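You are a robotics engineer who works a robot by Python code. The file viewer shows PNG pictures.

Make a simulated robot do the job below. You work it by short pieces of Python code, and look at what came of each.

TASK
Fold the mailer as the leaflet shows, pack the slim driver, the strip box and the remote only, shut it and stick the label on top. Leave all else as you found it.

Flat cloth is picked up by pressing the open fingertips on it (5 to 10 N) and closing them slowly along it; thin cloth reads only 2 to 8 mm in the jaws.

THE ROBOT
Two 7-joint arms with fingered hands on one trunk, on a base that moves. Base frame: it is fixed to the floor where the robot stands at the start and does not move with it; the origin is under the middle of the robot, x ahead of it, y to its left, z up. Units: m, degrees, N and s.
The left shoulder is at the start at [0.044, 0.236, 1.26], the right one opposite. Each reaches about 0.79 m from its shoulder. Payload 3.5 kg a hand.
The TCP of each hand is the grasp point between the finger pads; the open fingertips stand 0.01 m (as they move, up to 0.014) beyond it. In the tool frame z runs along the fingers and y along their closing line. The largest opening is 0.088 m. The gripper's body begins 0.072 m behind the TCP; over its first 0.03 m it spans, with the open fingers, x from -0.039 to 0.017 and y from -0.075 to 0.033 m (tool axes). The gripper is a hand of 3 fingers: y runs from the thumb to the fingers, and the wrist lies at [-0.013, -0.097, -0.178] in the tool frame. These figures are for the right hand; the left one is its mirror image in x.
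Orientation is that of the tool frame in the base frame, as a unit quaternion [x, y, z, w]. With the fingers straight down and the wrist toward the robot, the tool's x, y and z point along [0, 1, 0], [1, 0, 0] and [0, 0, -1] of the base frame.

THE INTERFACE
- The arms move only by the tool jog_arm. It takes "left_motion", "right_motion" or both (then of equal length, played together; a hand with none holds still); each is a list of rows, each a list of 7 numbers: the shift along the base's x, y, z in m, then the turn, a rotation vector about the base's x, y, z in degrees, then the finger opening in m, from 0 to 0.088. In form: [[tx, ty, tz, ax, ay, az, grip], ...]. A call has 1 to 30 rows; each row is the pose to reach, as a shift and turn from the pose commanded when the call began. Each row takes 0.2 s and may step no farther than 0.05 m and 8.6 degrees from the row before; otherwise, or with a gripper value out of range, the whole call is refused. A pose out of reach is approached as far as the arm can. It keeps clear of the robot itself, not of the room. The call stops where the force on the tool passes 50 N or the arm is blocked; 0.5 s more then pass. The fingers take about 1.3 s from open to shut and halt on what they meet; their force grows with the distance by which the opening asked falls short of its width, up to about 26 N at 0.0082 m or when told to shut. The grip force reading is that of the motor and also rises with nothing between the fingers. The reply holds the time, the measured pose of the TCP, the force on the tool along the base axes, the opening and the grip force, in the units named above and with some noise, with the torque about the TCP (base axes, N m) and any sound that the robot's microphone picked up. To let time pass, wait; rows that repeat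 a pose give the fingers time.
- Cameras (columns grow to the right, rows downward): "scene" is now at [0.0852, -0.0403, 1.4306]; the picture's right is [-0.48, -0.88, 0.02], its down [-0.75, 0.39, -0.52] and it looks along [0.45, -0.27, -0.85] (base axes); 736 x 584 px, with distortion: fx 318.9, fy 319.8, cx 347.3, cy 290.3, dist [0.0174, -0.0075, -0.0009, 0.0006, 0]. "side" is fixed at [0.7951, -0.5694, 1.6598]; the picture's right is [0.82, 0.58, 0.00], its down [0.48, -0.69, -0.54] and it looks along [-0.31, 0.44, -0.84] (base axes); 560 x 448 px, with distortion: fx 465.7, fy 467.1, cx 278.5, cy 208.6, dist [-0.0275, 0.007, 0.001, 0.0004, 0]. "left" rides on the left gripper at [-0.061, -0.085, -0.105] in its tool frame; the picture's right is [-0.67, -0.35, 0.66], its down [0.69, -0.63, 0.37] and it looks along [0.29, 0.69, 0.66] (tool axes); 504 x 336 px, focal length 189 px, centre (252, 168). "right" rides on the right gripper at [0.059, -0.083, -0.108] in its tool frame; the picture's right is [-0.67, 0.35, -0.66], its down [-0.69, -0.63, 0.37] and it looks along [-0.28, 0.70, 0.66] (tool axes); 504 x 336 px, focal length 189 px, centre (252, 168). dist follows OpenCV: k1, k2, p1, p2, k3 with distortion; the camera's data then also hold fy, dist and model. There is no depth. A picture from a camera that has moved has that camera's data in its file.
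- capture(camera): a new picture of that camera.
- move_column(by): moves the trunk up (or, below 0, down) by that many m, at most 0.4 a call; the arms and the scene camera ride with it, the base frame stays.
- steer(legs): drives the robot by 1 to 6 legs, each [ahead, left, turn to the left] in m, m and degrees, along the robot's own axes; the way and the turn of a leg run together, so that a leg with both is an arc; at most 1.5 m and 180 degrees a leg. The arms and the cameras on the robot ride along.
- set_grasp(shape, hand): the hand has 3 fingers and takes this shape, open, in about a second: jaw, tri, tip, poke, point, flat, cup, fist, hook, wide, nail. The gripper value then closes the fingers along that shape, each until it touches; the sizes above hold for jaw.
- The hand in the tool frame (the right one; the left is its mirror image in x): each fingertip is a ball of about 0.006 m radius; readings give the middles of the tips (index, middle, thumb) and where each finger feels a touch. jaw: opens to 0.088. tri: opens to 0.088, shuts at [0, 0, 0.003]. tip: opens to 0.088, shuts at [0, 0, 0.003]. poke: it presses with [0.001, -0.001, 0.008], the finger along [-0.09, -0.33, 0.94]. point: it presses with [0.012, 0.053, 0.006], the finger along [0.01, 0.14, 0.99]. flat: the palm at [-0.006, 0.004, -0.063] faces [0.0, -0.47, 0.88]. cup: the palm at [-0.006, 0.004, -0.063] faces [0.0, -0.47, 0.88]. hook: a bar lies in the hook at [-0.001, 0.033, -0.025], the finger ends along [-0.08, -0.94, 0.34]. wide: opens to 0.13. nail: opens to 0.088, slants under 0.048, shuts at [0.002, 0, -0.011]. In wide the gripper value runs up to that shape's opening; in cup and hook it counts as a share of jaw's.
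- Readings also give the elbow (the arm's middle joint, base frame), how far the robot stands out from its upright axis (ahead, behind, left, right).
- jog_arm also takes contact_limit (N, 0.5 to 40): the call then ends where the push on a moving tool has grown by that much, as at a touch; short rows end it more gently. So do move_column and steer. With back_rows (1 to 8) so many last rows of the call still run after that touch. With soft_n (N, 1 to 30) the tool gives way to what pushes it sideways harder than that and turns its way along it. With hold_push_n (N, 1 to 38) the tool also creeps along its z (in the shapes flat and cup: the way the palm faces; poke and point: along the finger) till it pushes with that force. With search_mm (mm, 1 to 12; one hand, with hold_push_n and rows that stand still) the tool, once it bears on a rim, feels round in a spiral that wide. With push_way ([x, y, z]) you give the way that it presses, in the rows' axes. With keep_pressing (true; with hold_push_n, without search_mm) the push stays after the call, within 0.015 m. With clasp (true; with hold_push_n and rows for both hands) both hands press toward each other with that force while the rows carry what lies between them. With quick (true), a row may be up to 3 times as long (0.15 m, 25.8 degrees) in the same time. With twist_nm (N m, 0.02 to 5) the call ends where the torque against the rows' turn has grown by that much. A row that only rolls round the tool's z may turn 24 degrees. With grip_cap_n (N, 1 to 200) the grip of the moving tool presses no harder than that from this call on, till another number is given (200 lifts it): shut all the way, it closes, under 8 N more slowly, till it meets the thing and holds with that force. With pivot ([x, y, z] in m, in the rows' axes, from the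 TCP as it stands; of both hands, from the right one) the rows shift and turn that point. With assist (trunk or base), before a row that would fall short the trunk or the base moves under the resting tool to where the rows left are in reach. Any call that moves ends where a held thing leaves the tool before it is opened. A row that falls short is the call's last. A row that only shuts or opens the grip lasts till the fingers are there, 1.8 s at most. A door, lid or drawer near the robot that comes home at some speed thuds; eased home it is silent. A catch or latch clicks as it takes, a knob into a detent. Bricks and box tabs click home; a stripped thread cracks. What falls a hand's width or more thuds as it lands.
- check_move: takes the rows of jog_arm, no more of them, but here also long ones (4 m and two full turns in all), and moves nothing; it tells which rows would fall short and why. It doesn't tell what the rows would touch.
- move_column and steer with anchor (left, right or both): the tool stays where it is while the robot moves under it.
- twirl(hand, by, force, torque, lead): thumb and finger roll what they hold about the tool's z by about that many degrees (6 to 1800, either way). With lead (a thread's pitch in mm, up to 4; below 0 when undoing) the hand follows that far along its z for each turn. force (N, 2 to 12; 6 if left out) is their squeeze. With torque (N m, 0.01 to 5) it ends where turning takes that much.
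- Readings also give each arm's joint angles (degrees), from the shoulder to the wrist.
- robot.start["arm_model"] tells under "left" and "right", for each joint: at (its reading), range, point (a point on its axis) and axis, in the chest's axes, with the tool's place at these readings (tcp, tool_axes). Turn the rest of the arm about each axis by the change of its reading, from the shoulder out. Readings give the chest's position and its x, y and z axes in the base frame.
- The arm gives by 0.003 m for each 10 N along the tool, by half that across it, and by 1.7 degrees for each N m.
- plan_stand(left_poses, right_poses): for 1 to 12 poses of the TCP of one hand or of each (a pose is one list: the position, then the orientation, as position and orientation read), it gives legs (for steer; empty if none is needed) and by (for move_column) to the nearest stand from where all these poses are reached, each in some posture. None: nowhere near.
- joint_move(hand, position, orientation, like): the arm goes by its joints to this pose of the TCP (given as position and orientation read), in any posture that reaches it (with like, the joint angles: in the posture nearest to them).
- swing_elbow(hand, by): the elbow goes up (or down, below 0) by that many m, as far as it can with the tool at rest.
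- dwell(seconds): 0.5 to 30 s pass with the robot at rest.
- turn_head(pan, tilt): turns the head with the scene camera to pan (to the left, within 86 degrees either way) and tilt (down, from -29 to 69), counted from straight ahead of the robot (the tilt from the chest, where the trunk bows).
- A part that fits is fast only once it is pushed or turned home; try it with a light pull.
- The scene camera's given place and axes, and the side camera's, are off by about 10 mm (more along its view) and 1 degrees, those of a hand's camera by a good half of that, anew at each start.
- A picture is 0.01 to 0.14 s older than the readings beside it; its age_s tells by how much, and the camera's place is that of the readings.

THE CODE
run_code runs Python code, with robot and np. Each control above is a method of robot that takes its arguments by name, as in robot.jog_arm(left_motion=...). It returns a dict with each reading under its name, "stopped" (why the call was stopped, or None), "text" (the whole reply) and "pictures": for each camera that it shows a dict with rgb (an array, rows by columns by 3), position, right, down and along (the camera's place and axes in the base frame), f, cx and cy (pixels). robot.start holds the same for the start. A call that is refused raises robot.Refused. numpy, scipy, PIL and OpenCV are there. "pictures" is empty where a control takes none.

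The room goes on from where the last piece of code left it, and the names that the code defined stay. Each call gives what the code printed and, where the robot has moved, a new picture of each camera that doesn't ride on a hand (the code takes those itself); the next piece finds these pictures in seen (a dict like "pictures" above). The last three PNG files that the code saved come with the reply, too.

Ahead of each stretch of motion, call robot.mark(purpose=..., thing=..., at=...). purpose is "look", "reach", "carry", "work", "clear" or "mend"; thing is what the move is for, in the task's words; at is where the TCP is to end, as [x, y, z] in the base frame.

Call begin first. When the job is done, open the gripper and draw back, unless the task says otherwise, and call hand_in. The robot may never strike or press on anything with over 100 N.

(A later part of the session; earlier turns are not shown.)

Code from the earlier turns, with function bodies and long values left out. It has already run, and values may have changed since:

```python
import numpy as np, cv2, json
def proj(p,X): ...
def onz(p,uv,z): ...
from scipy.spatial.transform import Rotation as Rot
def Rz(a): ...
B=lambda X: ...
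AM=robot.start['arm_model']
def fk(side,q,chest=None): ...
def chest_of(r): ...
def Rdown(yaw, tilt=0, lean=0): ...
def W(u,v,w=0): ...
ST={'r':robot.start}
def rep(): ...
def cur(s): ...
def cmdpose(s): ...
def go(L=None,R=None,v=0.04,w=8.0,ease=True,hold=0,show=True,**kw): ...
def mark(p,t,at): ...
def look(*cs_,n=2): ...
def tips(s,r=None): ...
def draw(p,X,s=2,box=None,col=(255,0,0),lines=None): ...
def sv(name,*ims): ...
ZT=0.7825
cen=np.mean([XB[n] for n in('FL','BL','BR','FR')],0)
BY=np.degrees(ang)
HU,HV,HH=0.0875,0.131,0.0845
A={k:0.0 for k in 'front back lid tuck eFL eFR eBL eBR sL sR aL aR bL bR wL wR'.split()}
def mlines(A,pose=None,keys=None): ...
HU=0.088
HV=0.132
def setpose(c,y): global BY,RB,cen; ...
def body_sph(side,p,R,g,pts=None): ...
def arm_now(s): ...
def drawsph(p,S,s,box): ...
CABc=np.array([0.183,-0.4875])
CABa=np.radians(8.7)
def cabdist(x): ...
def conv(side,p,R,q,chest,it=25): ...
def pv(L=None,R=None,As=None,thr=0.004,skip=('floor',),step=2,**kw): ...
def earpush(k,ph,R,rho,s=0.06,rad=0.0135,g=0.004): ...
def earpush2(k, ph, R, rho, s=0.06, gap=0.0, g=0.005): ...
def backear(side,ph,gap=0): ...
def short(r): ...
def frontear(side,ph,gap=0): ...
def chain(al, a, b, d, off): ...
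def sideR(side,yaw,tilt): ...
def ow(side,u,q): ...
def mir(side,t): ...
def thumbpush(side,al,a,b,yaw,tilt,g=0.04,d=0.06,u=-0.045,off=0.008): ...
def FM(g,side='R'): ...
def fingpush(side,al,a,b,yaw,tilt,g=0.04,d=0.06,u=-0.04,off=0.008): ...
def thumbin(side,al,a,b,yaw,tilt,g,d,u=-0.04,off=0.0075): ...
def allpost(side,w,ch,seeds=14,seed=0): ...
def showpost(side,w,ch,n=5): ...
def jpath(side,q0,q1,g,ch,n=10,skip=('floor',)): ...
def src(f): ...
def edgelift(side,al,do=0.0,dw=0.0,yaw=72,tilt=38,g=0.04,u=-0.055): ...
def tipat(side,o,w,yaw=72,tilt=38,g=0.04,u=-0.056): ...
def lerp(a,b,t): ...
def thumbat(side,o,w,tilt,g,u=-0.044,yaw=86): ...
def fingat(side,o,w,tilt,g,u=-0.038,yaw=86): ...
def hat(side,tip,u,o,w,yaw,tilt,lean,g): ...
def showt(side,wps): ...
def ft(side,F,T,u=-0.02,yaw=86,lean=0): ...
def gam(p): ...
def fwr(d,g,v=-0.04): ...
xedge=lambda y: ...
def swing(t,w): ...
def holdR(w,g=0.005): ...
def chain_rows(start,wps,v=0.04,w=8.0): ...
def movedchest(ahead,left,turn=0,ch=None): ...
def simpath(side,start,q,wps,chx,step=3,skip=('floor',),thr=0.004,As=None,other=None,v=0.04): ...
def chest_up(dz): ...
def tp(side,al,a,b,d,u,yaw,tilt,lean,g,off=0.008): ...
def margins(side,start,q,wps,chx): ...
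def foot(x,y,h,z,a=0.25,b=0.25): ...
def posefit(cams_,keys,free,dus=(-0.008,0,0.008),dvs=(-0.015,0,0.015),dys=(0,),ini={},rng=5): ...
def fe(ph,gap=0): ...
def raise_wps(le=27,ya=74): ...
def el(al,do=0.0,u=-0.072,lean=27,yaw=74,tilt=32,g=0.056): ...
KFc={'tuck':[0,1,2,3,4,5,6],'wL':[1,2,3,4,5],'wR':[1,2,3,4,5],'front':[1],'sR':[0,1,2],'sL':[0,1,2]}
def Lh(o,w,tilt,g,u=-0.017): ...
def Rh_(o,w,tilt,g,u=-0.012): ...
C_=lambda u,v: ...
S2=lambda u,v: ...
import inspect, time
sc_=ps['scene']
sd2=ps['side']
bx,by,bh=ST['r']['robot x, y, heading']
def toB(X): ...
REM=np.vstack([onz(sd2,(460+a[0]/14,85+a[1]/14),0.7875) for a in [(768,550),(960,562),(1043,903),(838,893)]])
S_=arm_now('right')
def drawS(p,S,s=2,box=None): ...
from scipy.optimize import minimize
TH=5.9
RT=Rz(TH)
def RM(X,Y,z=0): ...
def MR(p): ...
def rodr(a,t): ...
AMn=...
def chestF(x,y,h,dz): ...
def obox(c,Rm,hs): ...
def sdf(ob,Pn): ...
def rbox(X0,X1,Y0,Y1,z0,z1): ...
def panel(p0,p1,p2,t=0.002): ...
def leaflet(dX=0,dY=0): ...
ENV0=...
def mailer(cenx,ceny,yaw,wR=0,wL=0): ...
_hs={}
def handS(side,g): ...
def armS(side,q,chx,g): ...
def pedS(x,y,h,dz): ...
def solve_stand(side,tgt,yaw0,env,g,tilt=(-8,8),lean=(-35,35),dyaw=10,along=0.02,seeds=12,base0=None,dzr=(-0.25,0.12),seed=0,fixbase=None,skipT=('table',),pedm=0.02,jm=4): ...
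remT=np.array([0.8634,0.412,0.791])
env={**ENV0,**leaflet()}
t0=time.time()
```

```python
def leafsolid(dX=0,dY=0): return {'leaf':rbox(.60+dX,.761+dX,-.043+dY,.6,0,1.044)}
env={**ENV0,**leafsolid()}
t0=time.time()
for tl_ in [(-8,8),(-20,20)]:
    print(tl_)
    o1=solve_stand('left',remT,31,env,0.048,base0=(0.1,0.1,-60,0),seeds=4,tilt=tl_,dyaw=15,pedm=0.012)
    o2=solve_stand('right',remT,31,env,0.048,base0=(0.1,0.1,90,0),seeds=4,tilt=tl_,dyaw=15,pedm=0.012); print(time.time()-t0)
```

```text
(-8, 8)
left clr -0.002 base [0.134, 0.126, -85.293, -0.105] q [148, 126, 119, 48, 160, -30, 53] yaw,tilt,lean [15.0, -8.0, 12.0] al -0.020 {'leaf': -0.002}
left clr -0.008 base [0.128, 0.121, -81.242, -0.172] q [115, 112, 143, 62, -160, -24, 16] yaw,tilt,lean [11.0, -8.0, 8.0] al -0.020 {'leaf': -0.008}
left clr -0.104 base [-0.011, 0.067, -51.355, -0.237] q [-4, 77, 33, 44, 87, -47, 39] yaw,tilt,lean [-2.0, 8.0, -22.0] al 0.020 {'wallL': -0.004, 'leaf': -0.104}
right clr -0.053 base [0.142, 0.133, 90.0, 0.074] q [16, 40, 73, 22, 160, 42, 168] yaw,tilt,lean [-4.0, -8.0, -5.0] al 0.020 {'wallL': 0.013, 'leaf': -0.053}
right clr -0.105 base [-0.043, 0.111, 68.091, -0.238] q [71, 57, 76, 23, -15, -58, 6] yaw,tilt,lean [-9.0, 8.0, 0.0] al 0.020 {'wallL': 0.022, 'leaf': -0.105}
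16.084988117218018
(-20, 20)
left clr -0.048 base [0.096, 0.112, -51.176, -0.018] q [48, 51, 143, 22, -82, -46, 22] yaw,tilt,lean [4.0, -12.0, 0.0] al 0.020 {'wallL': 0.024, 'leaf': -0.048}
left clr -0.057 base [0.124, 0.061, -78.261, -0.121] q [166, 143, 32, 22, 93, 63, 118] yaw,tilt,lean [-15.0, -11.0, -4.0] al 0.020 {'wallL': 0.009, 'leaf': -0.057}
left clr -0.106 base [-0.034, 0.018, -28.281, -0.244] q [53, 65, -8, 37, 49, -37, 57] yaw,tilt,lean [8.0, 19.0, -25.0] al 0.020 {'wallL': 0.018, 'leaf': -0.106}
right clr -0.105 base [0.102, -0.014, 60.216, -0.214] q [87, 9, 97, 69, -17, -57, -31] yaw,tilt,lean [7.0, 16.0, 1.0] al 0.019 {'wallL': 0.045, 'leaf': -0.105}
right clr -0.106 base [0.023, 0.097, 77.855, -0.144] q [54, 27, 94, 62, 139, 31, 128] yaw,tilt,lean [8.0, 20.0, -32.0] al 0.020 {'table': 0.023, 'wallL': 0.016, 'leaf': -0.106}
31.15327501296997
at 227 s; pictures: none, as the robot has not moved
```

```python
t0=time.time()
for ya_ in [121,-59]:
    print('long way',ya_)
    o1=solve_stand('left',remT,ya_,env,0.088,base0=(0.1,0.1,-60,0),seeds=3,tilt=(-5,5),dyaw=10,along=0.004,pedm=0.012)
    o2=solve_stand('right',remT,ya_,env,0.088,base0=(0.1,0.1,90,0),seeds=3,tilt=(-5,5),dyaw=10,along=0.004,pedm=0.012); print(time.time()-t0)
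```

```text
long way 121
left clr -0.008 base [0.134, 0.126, -85.149, -0.102] q [149, 126, 122, 50, 147, -45, 143] yaw,tilt,lean [-10.0, -5.0, -15.0] al 0.004 {'wallL': 0.036, 'wallB': 0.041, 'leaf': -0.008}
left clr -0.011 base [0.142, 0.133, -90.0, -0.065] q [-37, 86, -46, 56, 127, -56, -168] yaw,tilt,lean [10.0, -5.0, -30.0] al 0.004 {'table': 0.047, 'wallL': 0.042, 'wallB': 0.049, 'leaf': -0.011}
left clr -0.106 base [0.089, 0.116, -76.847, -0.056] q [-2, 37, 74, 56, 0, -86, 150] yaw,tilt,lean [-10.0, -5.0, -35.0] al 0.004 {'table': 0.042, 'wallL': 0.036, 'leaf': -0.106}
right clr -0.111 base [0.095, 0.132, 31.68, -0.25] q [89, 18, 59, 34, 156, 96, 46] yaw,tilt,lean [-10.0, 5.0, -25.0] al 0.004 {'wallL': 0.035, 'leaf': -0.111}
8.726176500320435
long way -59
left clr -0.029 base [0.108, 0.11, -65.293, -0.162] q [138, 114, 141, 56, 40, 49, 41] yaw,tilt,lean [10.0, -5.0, 14.0] al -0.004 {'wallL': -0.006, 'leaf': -0.029}
left clr -0.110 base [0.065, 0.113, -73.78, -0.145] q [-31, 42, 67, 64, 92, -48, -64] yaw,tilt,lean [10.0, 5.0, 35.0] al -0.004 {'table': 0.043, 'wallL': 0.003, 'leaf': -0.11}
right clr -0.018 base [0.142, 0.133, 90.0, -0.195] q [152, 96, 143, 77, 131, -51, 147] yaw,tilt,lean [-1.0, -5.0, 8.0] al -0.004 {'wallL': -0.018, 'leaf': -0.018}
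right clr -0.047 base [0.142, 0.133, 90.0, 0.041] q [36, 45, 143, 22, -105, -54, 108] yaw,tilt,lean [10.0, -5.0, 6.0] al -0.004 {'wallL': -0.021, 'leaf': -0.047}
15.899892568588257
at 227 s; pictures: none, as the robot has not moved
```

```python
drvT=np.array([0.983,-0.327,0.791]); strT=np.array([0.864,-0.382,0.791])
def solidmail(cx,cy,yaw):
    o=mailer(cx,cy,yaw)
    for k in ['lid','wR','wR2']:
        c,Rm,hs=o[k]; hs=hs.copy()
        if k=='lid': c=c+Rm[:,0]*0.15; hs[0]+=0.15
        else: c=c-Rm[:,1]*0.15; hs[1]+=0.15
        hs[2]=0.008
        o[k]=(c,Rm,hs)
    return o
def ikq(side,p,R,chx,q0):
    q,ok=conv(side,p,R,q0,chx,it=60); return q,ok
for sh_ in [0,0.08,0.15]:
    c_=RM(0.43,-0.274+sh_)
    env={**ENV0,**solidmail(c_[0],c_[1],15.5 if sh_==0 else 8)}
    print('shift',sh_)
    o=solve_stand('right',drvT,-10,env,0.056,base0=(0.1,-0.27,20,-0.15),seeds=4,tilt=(0,8),dyaw=5,along=0.015,lean=(-25,25),pedm=0.02,skipT=('table','wallB'))
```

```text
shift 0
right clr 0.040 base [0.065, -0.244, 17.233, -0.25] q [77, 62, -54, 45, 92, -41, 44] yaw,tilt,lean [5.0, 8.0, 25.0] al -0.015 {'wR': 0.04}
right clr 0.040 base [0.098, -0.261, 10.427, -0.25] q [94, 53, -79, 50, 80, -52, 69] yaw,tilt,lean [4.0, 7.0, 8.0] al -0.015 {'wallB': 0.048, 'wR': 0.04}
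right clr 0.032 base [0.086, -0.223, 28.38, -0.175] q [92, 74, -131, 56, 63, -5, 113] yaw,tilt,lean [-5.0, 8.0, 23.0] al -0.015 {'lid': 0.039, 'wR': 0.032, 'wR2': 0.032}
right clr -0.002 base [0.106, -0.279, 3.309, -0.25] q [83, 10, 40, 42, 160, 66, 168] yaw,tilt,lean [5.0, 8.0, 25.0] al -0.015 {'table': 0.048, 'lid': 0.035, 'wR': -0.002, 'wR2': -0.002, 'sR': 0.023, 'fr': 0.048}
shift 0.08
right clr 0.040 base [0.095, -0.257, 11.856, -0.214] q [99, 43, -114, 31, 113, -42, 54] yaw,tilt,lean [5.0, 4.0, 3.0] al -0.015 {'wallB': 0.043, 'wR': 0.04}
right clr 0.040 base [0.086, -0.199, 47.814, -0.141] q [37, 95, -82, 54, 155, -7, 1] yaw,tilt,lean [5.0, 8.0, 13.0] al -0.015 {'wallB': 0.05, 'lid': 0.04, 'wR': 0.04, 'wR2': 0.041}
right clr 0.040 base [0.108, -0.293, -1.688, -0.25] q [109, 9, 143, 22, 77, 37, 162] yaw,tilt,lean [5.0, 8.0, 24.0] al -0.015 {'wR': 0.04}
right clr 0.040 base [0.108, -0.284, 1.541, -0.25] q [90, 16, -3, 26, 22, -65, 46] yaw,tilt,lean [4.0, 8.0, 5.0] al -0.015 {'wallB': 0.048, 'wR': 0.04}
shift 0.15
right clr 0.051 base [0.085, -0.194, 46.671, -0.08] q [25, 69, -36, 22, 144, -25, -14] yaw,tilt,lean [5.0, 8.0, 20.0] al -0.015 {}
right clr 0.040 base [0.094, -0.216, 12.918, -0.213] q [96, 43, -111, 22, 120, -48, 48] yaw,tilt,lean [0.0, 1.0, 1.0] al -0.015 {'wallB': 0.04}
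right clr 0.040 base [0.103, -0.187, 3.848, -0.231] q [88, 20, 41, 22, -2, -58, 19] yaw,tilt,lean [5.0, 7.0, 6.0] al -0.015 {'wallB': 0.047, 'wR': 0.04}
right clr 0.040 base [0.082, -0.217, 28.708, -0.235] q [59, 44, 28, 55, 157, 91, 168] yaw,tilt,lean [1.0, 1.0, 1.0] al -0.015 {'table': 0.04, 'wallB': 0.04, 'wR': 0.04}
at 227 s; pictures: none, as the robot has not moved
```

```python
def shoulder(side,chx): return chx[0]+chx[1]@AMn[side]['pt'][1]
def wristp(side,p,R): return p+R@np.array([-0.013 if side=='right' else 0.013,-0.097,-0.178])
def geo(side,chx,p,R,env,g,n=37):
    S=shoulder(side,chx); Wp=wristp(side,p,R); d=np.linalg.norm(Wp-S); a,b=0.302,0.287
    if d>0.58 or d<0.25: return None
    u=(Wp-S)/d; x=(a*a-b*b+d*d)/(2*d); r=np.sqrt(a*a-x*x)
    e1=np.array([0,0,1.])-u*u[2]; e1/=np.linalg.norm(e1); e2=np.cross(u,e1)
    nn,c,rr=handS(side,g); C=p+c@R.T
    hb=min((sdf(ob,C)-rr)[27 if k in('table',) else 0:].min() for k,ob in env.items())
    best=(-9,0)
    t=np.linspace(0,1,12)[:,None]; fr=np.interp(t[:,0],[0,.15,.3,.5,.7,1],[.046,.042,.038,.039,.043,.052])
    for ph in np.linspace(-120,120,n):
        e=e1*np.cos(np.radians(ph))+e2*np.sin(np.radians(ph)); E=S+u*x+e*r
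        fa=(E-Wp)/b; inw=-(e-fa*(e@fa)); inw/=np.linalg.norm(inw)
        F=E+inw*0.028
        Cc=np.vstack([Wp+(F-Wp)*t,S+(E-S)*t[::2]+0]); rc=np.r_[fr,np.full(6,.06)]
        m=min((sdf(ob,Cc)-rc).min() for ob in env.values())
        if m>best[0]: best=(m,ph,E)
    return min(best[0],hb),best[1],d,best[2]
def pedX(h): 
    c,s=abs(np.cos(np.radians(h))),abs(np.sin(np.radians(h))); return .098*c+.072*s+.09
def baseY(h):
    c,s=abs(np.cos(np.radians(h))),abs(np.sin(np.radians(h))); return .16*s+.09*c+.105
for dX in [0,-0.045,-0.08,-0.12,-0.16]:
    env={k:v for k,v in {**ENV0,**leafsolid(dX)}.items() if k in('wallL','wallB','leaf','disp')}
    line=[]
    for h in [-20,-35,-50,-65,-80,-90]:
        best=(-9,)
        b=RM(.316-.02-pedX(h),.395-.025-baseY(h))
        for dz in [0,-.06,-.11,-.16]:
            chx=chestF(b[0],b[1],h+TH,dz)
            for ya in (0,12):
              for ti in (0,-6):
                for le in (-24,-12,0,12,24):
                    o=geo('left',chx,remT+np.array([.515,-.857,0])*0.012,Rdown(31+ya,ti,le),env,0.048,n=9)
                    if o and o[0]>best[0]: best=(o[0],dz,ya,ti,le,o[1])
        line.append('h%d:%.3f%s'%(h,best[0],tuple(float(b_) for b_ in best[1:])))
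    print(dX,' '.join(line))
```

```text
0 h-20:-0.070(-0.16, 12.0, -6.0, -12.0, 0.0) h-35:-0.050(-0.16, 0.0, -6.0, 12.0, 0.0) h-50:-0.041(-0.16, 0.0, -6.0, 12.0, 0.0) h-65:-0.035(-0.11, 0.0, -6.0, 12.0, 30.0) h-80:-0.033(-0.11, 0.0, -6.0, 12.0, 0.0) h-90:-0.032(-0.06, 0.0, -6.0, 12.0, 0.0)
-0.045 h-20:-0.057(-0.16, 0.0, 0.0, -12.0, 0.0) h-35:-0.034(-0.16, 12.0, -6.0, 0.0, 0.0) h-50:-0.023(-0.16, 0.0, -6.0, 12.0, 0.0) h-65:-0.015(-0.11, 0.0, -6.0, 12.0, 0.0) h-80:-0.013(-0.06, 12.0, -6.0, 0.0, 0.0) h-90:-0.015(-0.06, 0.0, -6.0, 12.0, 0.0)
-0.08 h-20:-0.046(-0.16, 0.0, 0.0, -12.0, 0.0) h-35:-0.022(-0.16, 12.0, -6.0, 0.0, 0.0) h-50:-0.005(-0.16, 12.0, -6.0, 0.0, 0.0) h-65:0.004(-0.11, 12.0, -6.0, 0.0, 0.0) h-80:0.006(-0.06, 0.0, 0.0, 12.0, 0.0) h-90:0.005(-0.06, 0.0, 0.0, 12.0, 0.0)
-0.12 h-20:-0.033(-0.16, 12.0, 0.0, -24.0, 0.0) h-35:-0.006(-0.16, 12.0, -6.0, -12.0, 0.0) h-50:0.014(-0.11, 12.0, 0.0, 0.0, 0.0) h-65:0.026(-0.11, 0.0, 0.0, 12.0, 0.0) h-80:0.030(-0.06, 0.0, 0.0, 12.0, 0.0) h-90:0.029(-0.06, 0.0, 0.0, 12.0, 30.0)
-0.16 h-20:-0.020(-0.16, 12.0, 0.0, -24.0, 0.0) h-35:0.014(-0.16, 0.0, 0.0, 0.0, 0.0) h-50:0.036(-0.11, 0.0, 0.0, 0.0, 0.0) h-65:0.049(-0.11, 12.0, 0.0, 0.0, 0.0) h-80:0.054(-0.06, 0.0, 0.0, 12.0, 0.0) h-90:0.053(-0.06, 0.0, 0.0, 12.0, 0.0)
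at 227 s; pictures: none, as the robot has not moved
```

```python
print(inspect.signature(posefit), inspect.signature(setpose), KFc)
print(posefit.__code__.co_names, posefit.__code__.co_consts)
ps=look('scene','side','left','right',n=3)
print(cen,BY,HU,HV,HH)
for s in ['left','right']:
    p,R=cur(s)[:2]; print(s,B(p),np.round(B(tips(s)),4) if True else '', cmdpose(s)[0]-p)
sv('a.png',draw(ps['scene'],[],s=4,box=(230,30,530,340),lines=mlines(A)))
sv('b.png',draw(ps['side'],[],s=5,box=(130,90,350,340),lines=mlines(A)))
```

```text
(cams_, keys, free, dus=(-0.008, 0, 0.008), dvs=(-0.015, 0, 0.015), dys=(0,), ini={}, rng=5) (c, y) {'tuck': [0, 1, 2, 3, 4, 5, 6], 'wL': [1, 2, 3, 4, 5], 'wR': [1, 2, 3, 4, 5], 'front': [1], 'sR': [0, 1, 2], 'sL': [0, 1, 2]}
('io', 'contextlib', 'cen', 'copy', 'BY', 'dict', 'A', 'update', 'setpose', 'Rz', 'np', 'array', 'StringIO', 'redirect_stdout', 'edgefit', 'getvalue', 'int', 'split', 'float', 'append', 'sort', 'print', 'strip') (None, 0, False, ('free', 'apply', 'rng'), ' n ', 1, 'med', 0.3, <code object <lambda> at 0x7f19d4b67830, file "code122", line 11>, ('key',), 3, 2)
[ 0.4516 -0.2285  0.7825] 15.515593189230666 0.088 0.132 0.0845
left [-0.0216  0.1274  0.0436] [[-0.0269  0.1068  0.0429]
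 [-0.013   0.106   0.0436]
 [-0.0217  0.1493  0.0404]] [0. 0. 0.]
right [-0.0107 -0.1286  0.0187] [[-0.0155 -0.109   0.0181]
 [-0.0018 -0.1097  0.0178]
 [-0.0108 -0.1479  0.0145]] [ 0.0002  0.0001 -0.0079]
at 227 s; pictures: a.png, b.png
```

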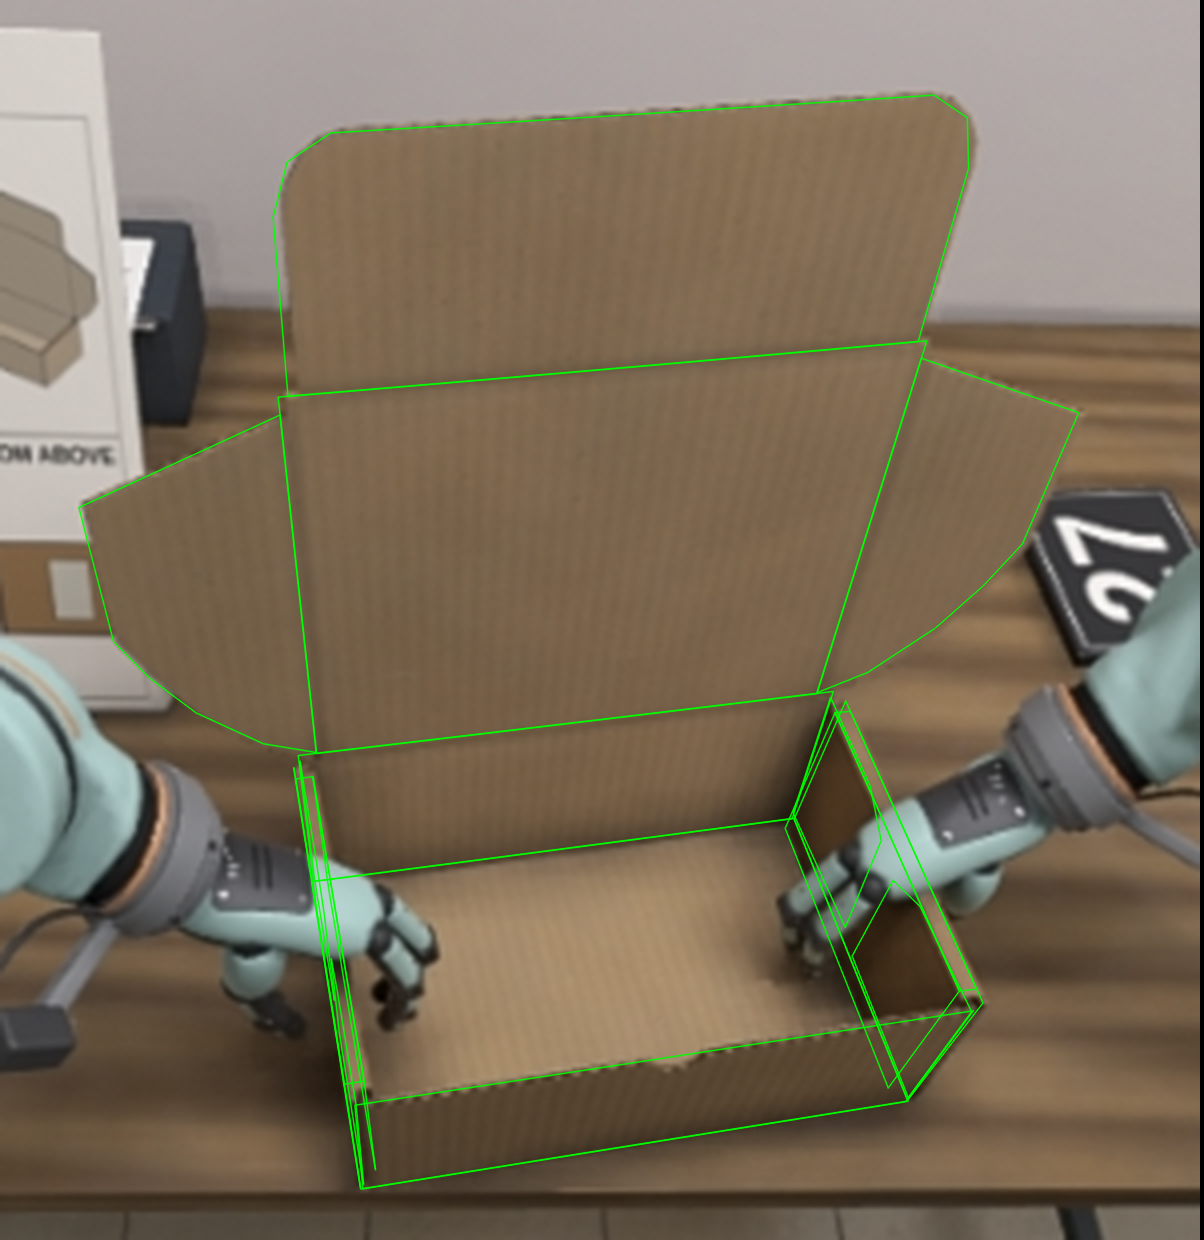

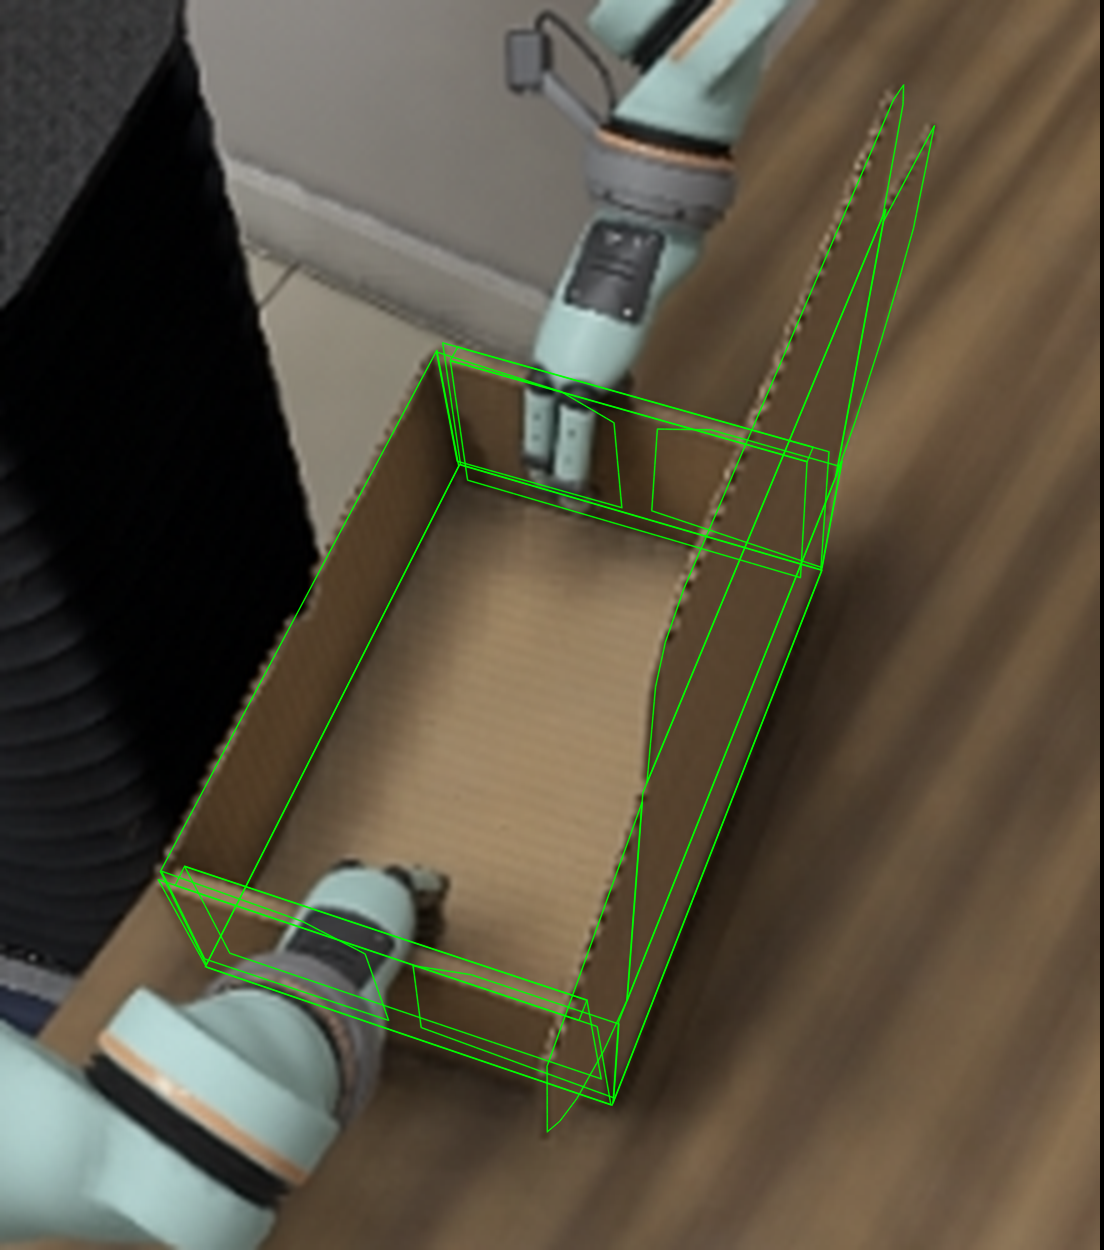

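```python
cN=RM(0.435,-0.175); BYN=TH
def geoall(side,chx,p,R,env,g,phs=(-150,-120,-90,-60,-30,0,30,60,90,120,150,180)):
    S=shoulder(side,chx); Wp=wristp(side,p,R); d=np.linalg.norm(Wp-S); a,b=0.302,0.287
    if d>0.588: return d,None
    u=(Wp-S)/d; x=(a*a-b*b+d*d)/(2*d); r=np.sqrt(a*a-x*x)
    e1=np.array([0,0,1.])-u*u[2]; e1/=np.linalg.norm(e1); e2=np.cross(u,e1)
    t=np.linspace(0,1,16)[:,None]; fr=np.interp(t[:,0],[0,.15,.3,.5,.7,1],[.046,.042,.038,.039,.043,.052]); o=[]
    for ph in phs:
        e=e1*np.cos(np.radians(ph))+e2*np.sin(np.radians(ph)); E=S+u*x+e*r
        fa=(E-Wp)/b; inw=-(e-fa*(e@fa)); inw/=np.linalg.norm(inw); F=E+inw*0.028
        Cc=np.vstack([Wp+(F-Wp)*t,S+(E-S)*t[::2]]); rc=np.r_[fr,np.full(8,.06)]
        o.append(int(1000*min((sdf(ob,Cc)-rc).min() for ob in env.values())))
    return d,o
env={**ENV0,**solidmail(cN[0],cN[1],BYN)}
for h in [10,20,30,40]:
  for Yb in [-0.2,-0.24]:
    for dz in [-.11,-.16,-.21]:
        b=RM(.318-.025-pedX(h),Yb); chx=chestF(b[0],b[1],h+TH,dz)
        Pn,rr=pedS(b[0],b[1],h+TH,dz)
        d,o=geoall('right',chx,drvT,Rdown(-10,6,10),env,0.056)
        print(h,Yb,dz,'cab %.3f'%(sdf(ENV0['cab'],Pn)-rr).min(),'S',np.round(MR(shoulder('right',chx)),2),'d %.3f'%d,o)
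print(np.round(MR(wristp('right',drvT,Rdown(-10,6,10))),3),np.round(MR(wristp('right',drvT,Rdown(-10,6,0))),3))
```

```text
10 -0.2 -0.11 cab 0.082 S [ 0.18 -0.42  1.15] d 0.673 None
10 -0.2 -0.16 cab 0.082 S [ 0.19 -0.42  1.09] d 0.645 None
10 -0.2 -0.21 cab 0.082 S [ 0.21 -0.42  1.04] d 0.621 None
10 -0.24 -0.11 cab 0.042 S [ 0.18 -0.46  1.15] d 0.674 None
10 -0.24 -0.16 cab 0.042 S [ 0.19 -0.46  1.09] d 0.646 None
10 -0.24 -0.21 cab 0.042 S [ 0.21 -0.46  1.04] d 0.621 None
20 -0.2 -0.11 cab 0.059 S [ 0.21 -0.41  1.15] d 0.645 None
20 -0.2 -0.16 cab 0.059 S [ 0.22 -0.4   1.09] d 0.618 None
20 -0.2 -0.21 cab 0.059 S [ 0.24 -0.4   1.04] d 0.594 None
20 -0.24 -0.11 cab 0.019 S [ 0.21 -0.45  1.15] d 0.644 None
20 -0.24 -0.16 cab 0.019 S [ 0.22 -0.44  1.09] d 0.617 None
20 -0.24 -0.21 cab 0.019 S [ 0.24 -0.44  1.04] d 0.593 None
30 -0.2 -0.11 cab 0.040 S [ 0.24 -0.38  1.15] d 0.618 None
30 -0.2 -0.16 cab 0.040 S [ 0.25 -0.37  1.09] d 0.592 None
30 -0.2 -0.21 cab 0.040 S [ 0.26 -0.37  1.04] d 0.570 [-60, -65, -65, -52, -25, -9, 5, 17, 22, 15, -2, -33]
30 -0.24 -0.11 cab 0.000 S [ 0.24 -0.42  1.15] d 0.616 None
30 -0.24 -0.16 cab 0.000 S [ 0.25 -0.41  1.09] d 0.589 None
30 -0.24 -0.21 cab 0.000 S [ 0.26 -0.41  1.04] d 0.566 [-50, -61, -65, -39, -14, 9, 28, 42, 49, 41, 21, -11]
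40 -0.2 -0.11 cab 0.026 S [ 0.27 -0.35  1.15] d 0.595 None
40 -0.2 -0.16 cab 0.026 S [ 0.28 -0.34  1.09] d 0.570 [-61, -65, -57, -26, -2, 8, 12, 13, 9, 1, -15, -48]
40 -0.2 -0.21 cab 0.026 S [ 0.29 -0.33  1.04] d 0.550 [-59, -49, -54, -51, -20, 13, 20, 26, 31, 21, -5, -32]
40 -0.24 -0.11 cab -0.014 S [ 0.27 -0.39  1.15] d 0.590 None
40 -0.24 -0.16 cab -0.014 S [ 0.28 -0.38  1.09] d 0.565 [-58, -66, -61, -22, 9, 24, 35, 40, 39, 30, 9, -27]
40 -0.24 -0.21 cab -0.014 S [ 0.29 -0.37  1.04] d 0.544 [-48, -54, -49, -37, -2, 25, 39, 50, 56, 47, 17, -14]
[ 0.822 -0.437  0.953] [ 0.83  -0.407  0.958]
at 227 s; pictures: none, as the robot has not moved
```

```python
dax=np.array([np.cos(np.radians(-100)),np.sin(np.radians(-100)),0])
for Ybox,yawb in [(-0.175,0),(-0.175,6),(-0.13,0),(-0.13,6)]:
  c_=RM(0.44,Ybox); env={**ENV0,**solidmail(c_[0],c_[1],TH+yawb)}
  print('box',Ybox,yawb)
  for h,Yb,dz in [(20,-0.23,-.22),(25,-0.22,-.22),(30,-.21,-.2),(35,-.2,-.18),(20,-0.23,-.26)]:
    for le in [15,25]:
        b=RM(.318-.025-pedX(h),Yb); chx=chestF(b[0],b[1],h+TH,dz)
        Pn,rr=pedS(b[0],b[1],h+TH,dz)
        d,o=geoall('right',chx,drvT+dax*0.008,Rdown(-10,7,le),env,0.056,phs=(0,30,60,90,120,150,180))
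        print('  ',h,Yb,dz,le,'cab %.3f'%(sdf(ENV0['cab'],Pn)-rr).min(),'d %.3f'%d,o)
```

```text
box -0.175 0
   20 -0.23 -0.22 15 cab 0.029 d 0.582 [10, 24, 30, 33, 30, 24, 9]
   20 -0.23 -0.22 25 cab 0.029 d 0.580 [23, 41, 50, 53, 49, 41, 23]
   25 -0.22 -0.22 15 cab 0.029 d 0.570 [7, 28, 43, 49, 43, 25, -1]
   25 -0.22 -0.22 25 cab 0.029 d 0.569 [19, 42, 58, 64, 57, 39, 13]
   30 -0.21 -0.2 15 cab 0.030 d 0.568 [5, 23, 36, 41, 34, 15, -15]
   30 -0.21 -0.2 25 cab 0.030 d 0.569 [13, 33, 47, 53, 46, 28, -1]
   35 -0.2 -0.18 15 cab 0.033 d 0.568 [5, 18, 27, 30, 22, 3, -28]
   35 -0.2 -0.18 25 cab 0.033 d 0.571 [7, 23, 34, 38, 31, 14, -15]
   20 -0.23 -0.26 15 cab 0.029 d 0.566 [12, 40, 59, 66, 59, 41, 16]
   20 -0.23 -0.26 25 cab 0.029 d 0.563 [24, 56, 77, 85, 77, 55, 33]
box -0.175 6
   20 -0.23 -0.22 15 cab 0.029 d 0.582 [27, 37, 44, 46, 43, 37, 28]
   20 -0.23 -0.22 25 cab 0.029 d 0.580 [40, 55, 63, 66, 63, 55, 41]
   25 -0.22 -0.22 15 cab 0.029 d 0.570 [19, 40, 55, 61, 55, 38, 16]
   25 -0.22 -0.22 25 cab 0.029 d 0.569 [32, 55, 71, 77, 70, 53, 30]
   30 -0.21 -0.2 15 cab 0.030 d 0.568 [14, 34, 48, 54, 47, 29, 4]
   30 -0.21 -0.2 25 cab 0.030 d 0.569 [24, 45, 61, 66, 60, 43, 17]
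   35 -0.2 -0.18 15 cab 0.033 d 0.568 [12, 28, 39, 43, 36, 18, -7]
   35 -0.2 -0.18 25 cab 0.033 d 0.571 [16, 35, 47, 52, 46, 29, 4]
   20 -0.23 -0.26 15 cab 0.029 d 0.566 [27, 52, 71, 77, 70, 52, 29]
   20 -0.23 -0.26 25 cab 0.029 d 0.563 [38, 69, 89, 90, 84, 55, 44]
box -0.13 0
   20 -0.23 -0.22 15 cab 0.029 d 0.582 [54, 69, 75, 78, 75, 69, 53]
   20 -0.23 -0.22 25 cab 0.029 d 0.580 [67, 86, 95, 97, 94, 85, 66]
   25 -0.22 -0.22 15 cab 0.029 d 0.570 [49, 72, 88, 94, 88, 70, 40]
   25 -0.22 -0.22 25 cab 0.029 d 0.569 [60, 86, 103, 107, 102, 84, 54]
   30 -0.21 -0.2 15 cab 0.030 d 0.568 [44, 66, 80, 86, 79, 60, 27]
   30 -0.21 -0.2 25 cab 0.030 d 0.569 [53, 77, 92, 98, 91, 72, 40]
   35 -0.2 -0.18 15 cab 0.033 d 0.568 [39, 59, 71, 74, 67, 48, 13]
   35 -0.2 -0.18 25 cab 0.033 d 0.571 [46, 66, 79, 83, 76, 59, 26]
   20 -0.23 -0.26 15 cab 0.029 d 0.566 [54, 85, 90, 90, 90, 64, 54]
   20 -0.23 -0.26 25 cab 0.029 d 0.563 [66, 90, 90, 90, 84, 55, 44]
box -0.13 6
   20 -0.23 -0.22 15 cab 0.029 d 0.582 [69, 82, 88, 91, 88, 82, 68]
   20 -0.23 -0.22 25 cab 0.029 d 0.580 [82, 97, 97, 97, 97, 97, 82]
   25 -0.22 -0.22 15 cab 0.029 d 0.570 [62, 85, 100, 106, 100, 83, 56]
   25 -0.22 -0.22 25 cab 0.029 d 0.569 [73, 99, 107, 107, 107, 85, 70]
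   30 -0.21 -0.2 15 cab 0.030 d 0.568 [55, 77, 93, 98, 92, 73, 43]
   30 -0.21 -0.2 25 cab 0.030 d 0.569 [66, 89, 105, 107, 104, 86, 56]
   35 -0.2 -0.18 15 cab 0.033 d 0.568 [49, 69, 83, 88, 80, 61, 30]
   35 -0.2 -0.18 25 cab 0.033 d 0.571 [58, 78, 91, 96, 90, 73, 43]
   20 -0.23 -0.26 15 cab 0.029 d 0.566 [68, 90, 90, 90, 90, 64, 54]
   20 -0.23 -0.26 25 cab 0.029 d 0.563 [80, 90, 90, 90, 84, 55, 44]
at 227 s; pictures: none, as the robot has not moved
```

```python
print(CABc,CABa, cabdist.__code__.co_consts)
sv('a.png',draw(ps['scene'],[],s=4,box=(400,360,736,584)))
for nm,uv,z in [('top corner',(1250/2,842/2),.947),('top edge',(875/2,915/2),.947),('floorA',(1060/2,938/2),0.0),('floorB',(1340/2,885/2),0.0)]:
    print(nm,np.round(MR(onz(ps['scene'],uv,z)),3))
print('side',[np.round(MR(onz(ps['side'],(a[0]/2.5,a[1]/2.5),z)),3) for a,z in [((50,565),.947),((0,540),.947),((0,615),.947),((0,1045),0),((85,1075),0),((195,715),0)]])
cN=RM(0.435,-0.145); BYN=TH
def boxmove(p,R,f,c0=None,y0=None):
    c0=cen if c0 is None else c0; y0=BY if y0 is None else y0
    Rd=Rz((BYN-y0)*f); c=np.r_[c0[:2]+(cN[:2]-c0[:2])*f,c0[2]]
    return c+Rd@(p-c0),Rd@R
pL,RL=cur('left')[:2]; pR,RR=cur('right')[:2]
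pR1=W(-0.0107,-0.1275,0.047); pL1=W(-0.0216,0.1274,0.045)
Lw=[(*boxmove(pL1,RL,f),0.004) for f in (0,.5,1)]; Rw=[(*boxmove(pR1,RR,f),0.004) for f in (0,.5,1)]
pv(L=Lw,R=Rw,thr=-1,step=3)
```

```text
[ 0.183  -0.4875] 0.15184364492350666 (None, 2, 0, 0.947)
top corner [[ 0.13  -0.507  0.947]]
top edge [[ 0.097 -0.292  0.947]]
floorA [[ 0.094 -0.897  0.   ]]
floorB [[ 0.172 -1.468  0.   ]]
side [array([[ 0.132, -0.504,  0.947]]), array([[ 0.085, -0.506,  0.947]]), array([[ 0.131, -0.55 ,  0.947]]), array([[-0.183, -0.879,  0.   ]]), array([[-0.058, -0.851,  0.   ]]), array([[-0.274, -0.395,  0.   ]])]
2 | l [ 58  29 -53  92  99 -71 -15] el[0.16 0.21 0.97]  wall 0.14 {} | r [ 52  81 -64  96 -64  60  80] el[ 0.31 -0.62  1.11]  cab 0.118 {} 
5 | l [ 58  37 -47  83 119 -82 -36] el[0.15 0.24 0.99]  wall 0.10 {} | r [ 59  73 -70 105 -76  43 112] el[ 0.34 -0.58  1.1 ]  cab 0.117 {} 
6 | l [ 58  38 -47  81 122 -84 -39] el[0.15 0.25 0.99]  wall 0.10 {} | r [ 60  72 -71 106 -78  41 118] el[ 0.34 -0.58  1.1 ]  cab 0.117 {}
at 227 s; pictures: a.png
```

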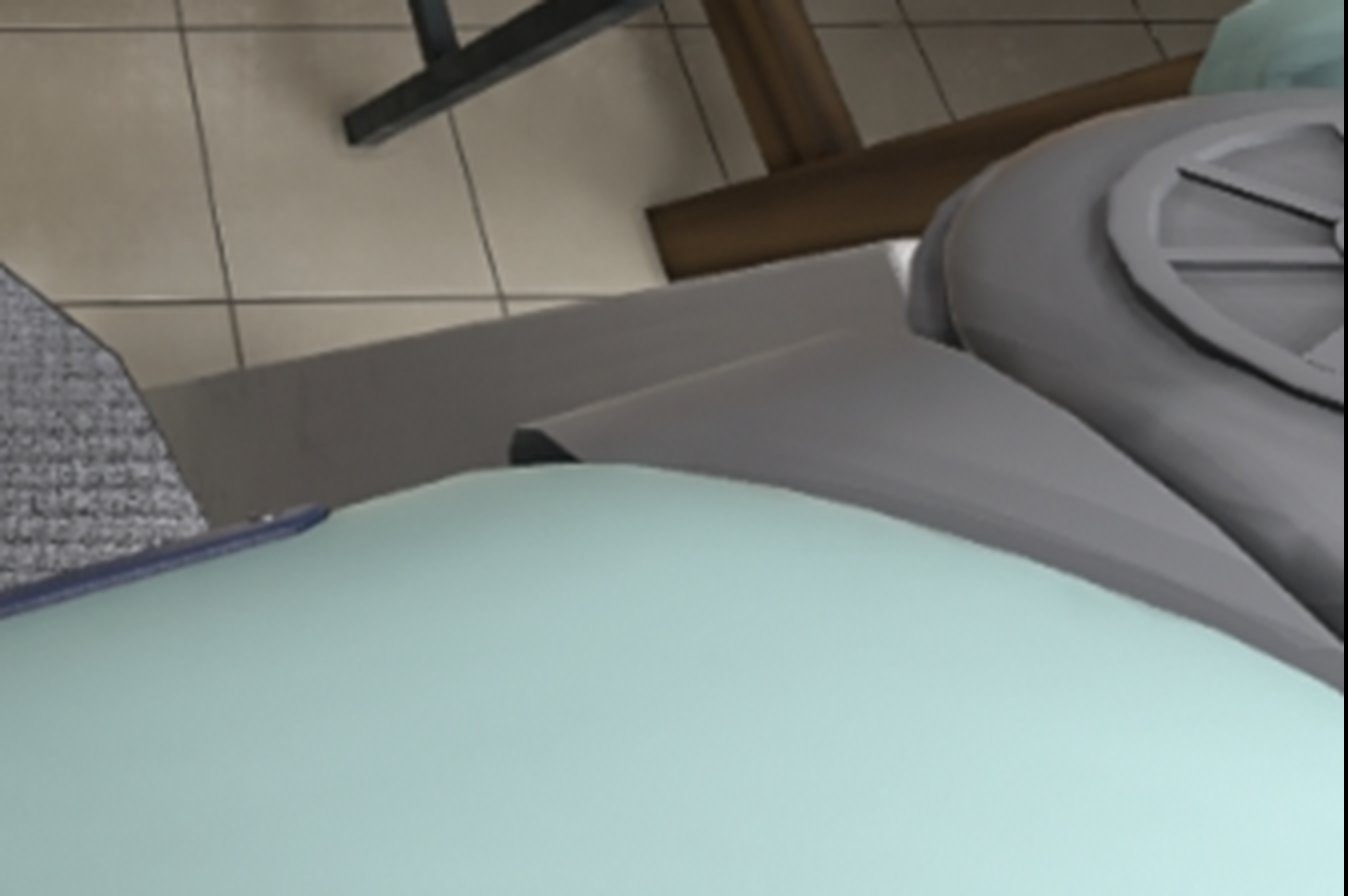

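```python
mark('reach','mailer',pR1)
r=go(L=[(pL1,RL,0.024),(pL1,RL,0.0)],R=[(pR1+np.array([0,0,-0.004]),RR,0.024),(pR1,RR,0.0)],v=0.02,hold=2,grip_cap_n=7,show=False)
short(r); rep()
for s in ['left','right']: print(s,np.round(B(tips(s)),4).tolist(), r.get(s+'_touch'))
```

```text
t 229.0 stopped: None
  l p [ 0.3987 -0.1126  0.8276] box [-0.0199  0.1259  0.0451] F [0.1, 0.2, 0.2] M [0.02, -0.01, -0.01] w 0.0064 gf 7.5 
     q [58.5, 28.0, -53.9, 94.4, 96.0, -70.2, -10.8] el [0.1701, 0.1984, 0.9712]
  r p [ 0.4742 -0.3577  0.8258] box [-0.0127 -0.1305  0.0433] F [0.6, -0.7, -0.2] M [-0.05, -0.02, 0.0] w 0.0052 gf 6.7 
     q [50.6, 82.5, -63.7, 95.5, -62.4, 62.8, 75.0] el [0.3051, -0.6248, 1.1132]
  > left_mean force: [-0.3, -0.42, 0.21]
  > left_touch: [[-0.006, 0.0013, 0.0021], [0.01, 0.0022, 0.0027], [0.0003, -0.0082, 0.0012]]
  > right_mean force: [-0.1, 0.25, 0.34]
  > right_touch: [[0.0043, 0.0025, 0.0026], [-0.0092, 0.0013, 0.0031], [0.0, -0.0075, 0.0033]]
  > left joints allow a turn about the tool's z of: [220.0, -120.0]
  > right joints allow a turn about the tool's z of: [40.0, -230.0]
  > stops so far: 1
left [[-0.0256, 0.1197, 0.043], [-0.0094, 0.1196, 0.0434], [-0.02, 0.1372, 0.0418]] [[-0.006, 0.0013, 0.0021], [0.01, 0.0022, 0.0027], [0.0003, -0.0082, 0.0012]]
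right [[-0.0173, -0.1243, 0.0412], [-0.0041, -0.123, 0.0401], [-0.0134, -0.1423, 0.0405]] [[0.0043, 0.0025, 0.0026], [-0.0092, 0.0013, 0.0031], [0.0, -0.0075, 0.0033]]
at 229 s; pictures: scene, side
```

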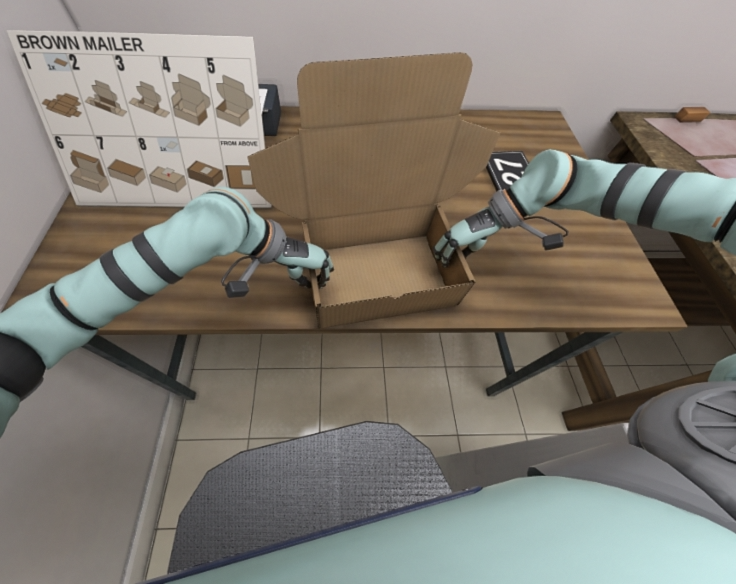

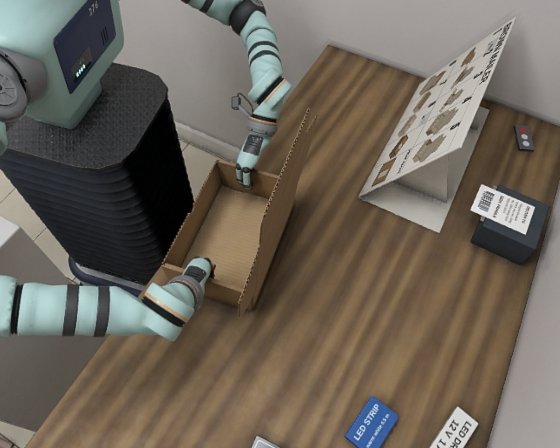

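```python
pL,RL=cmdpose('left')[:2]; pR,RR=cmdpose('right')[:2]
cen_old,BY_old=cen.copy(),BY
Lw=[(*boxmove(pL,RL,f),0.0) for f in (.25,.5,.75,1)]; Rw=[(*boxmove(pR,RR,f),0.0) for f in (.25,.5,.75,1)]
mark('carry','mailer',Rw[-1][0])
r=go(L=Lw,R=Rw,v=0.018,show=False); short(r); rep()
setpose(np.r_[cN[:2],ZT],BYN); print(cen,BY)
ps=look('scene','side',n=2)
posefit([ps['scene'],ps['side']],KFc,['front','back'],dus=(0,),dvs=(0,),dys=(0,))
sv('a.png',draw(ps['scene'],[],s=4,box=(170,30,490,340),lines=mlines(A)))
```

```text
t 231.3 stopped: None
  l p [0.4141 0.0233 0.8278] box [0.0313 0.2527 0.0453] F [-0.6, 0.9, -0.1] M [0.0, 0.02, -0.01] w 0.0067 gf 6.8 
     q [57.4, 38.6, -46.5, 82.7, 121.4, -83.8, -37.6] el [0.1457, 0.2462, 0.995]
  r p [ 0.447  -0.2279  0.8257] box [-0.0042  0.0018  0.0432] F [0.8, -1.0, 0.1] M [-0.02, 0.01, 0.0] w 0.0047 gf 7.2 
     q [60.0, 72.6, -70.8, 108.0, -80.1, 40.6, 120.2] el [0.3428, -0.5857, 1.0954]
  > left_touch: [[-0.0049, 0.0011, 0.0027], [0.0096, 0.0012, 0.0029], [0.0003, -0.0071, 0.0021]]
  > right_touch: [[0.0051, 0.0021, 0.0028], [-0.0107, 0.0019, 0.0037], [0.0, -0.0083, 0.0023]]
  > left joints allow a turn about the tool's z of: [200.0, -160.0]
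  > right joints allow a turn about the tool's z of: [10.0, -260.0]
  > stops so far: 1
[ 0.4476 -0.0995  0.7825] 5.9
edgefit cen [ 0.4455 -0.0994  0.7825] yaw 5.96 {'front': 90.6, 'back': 85.7} n 304 med 0.47
at 231 s; pictures: scene, side, a.png
```

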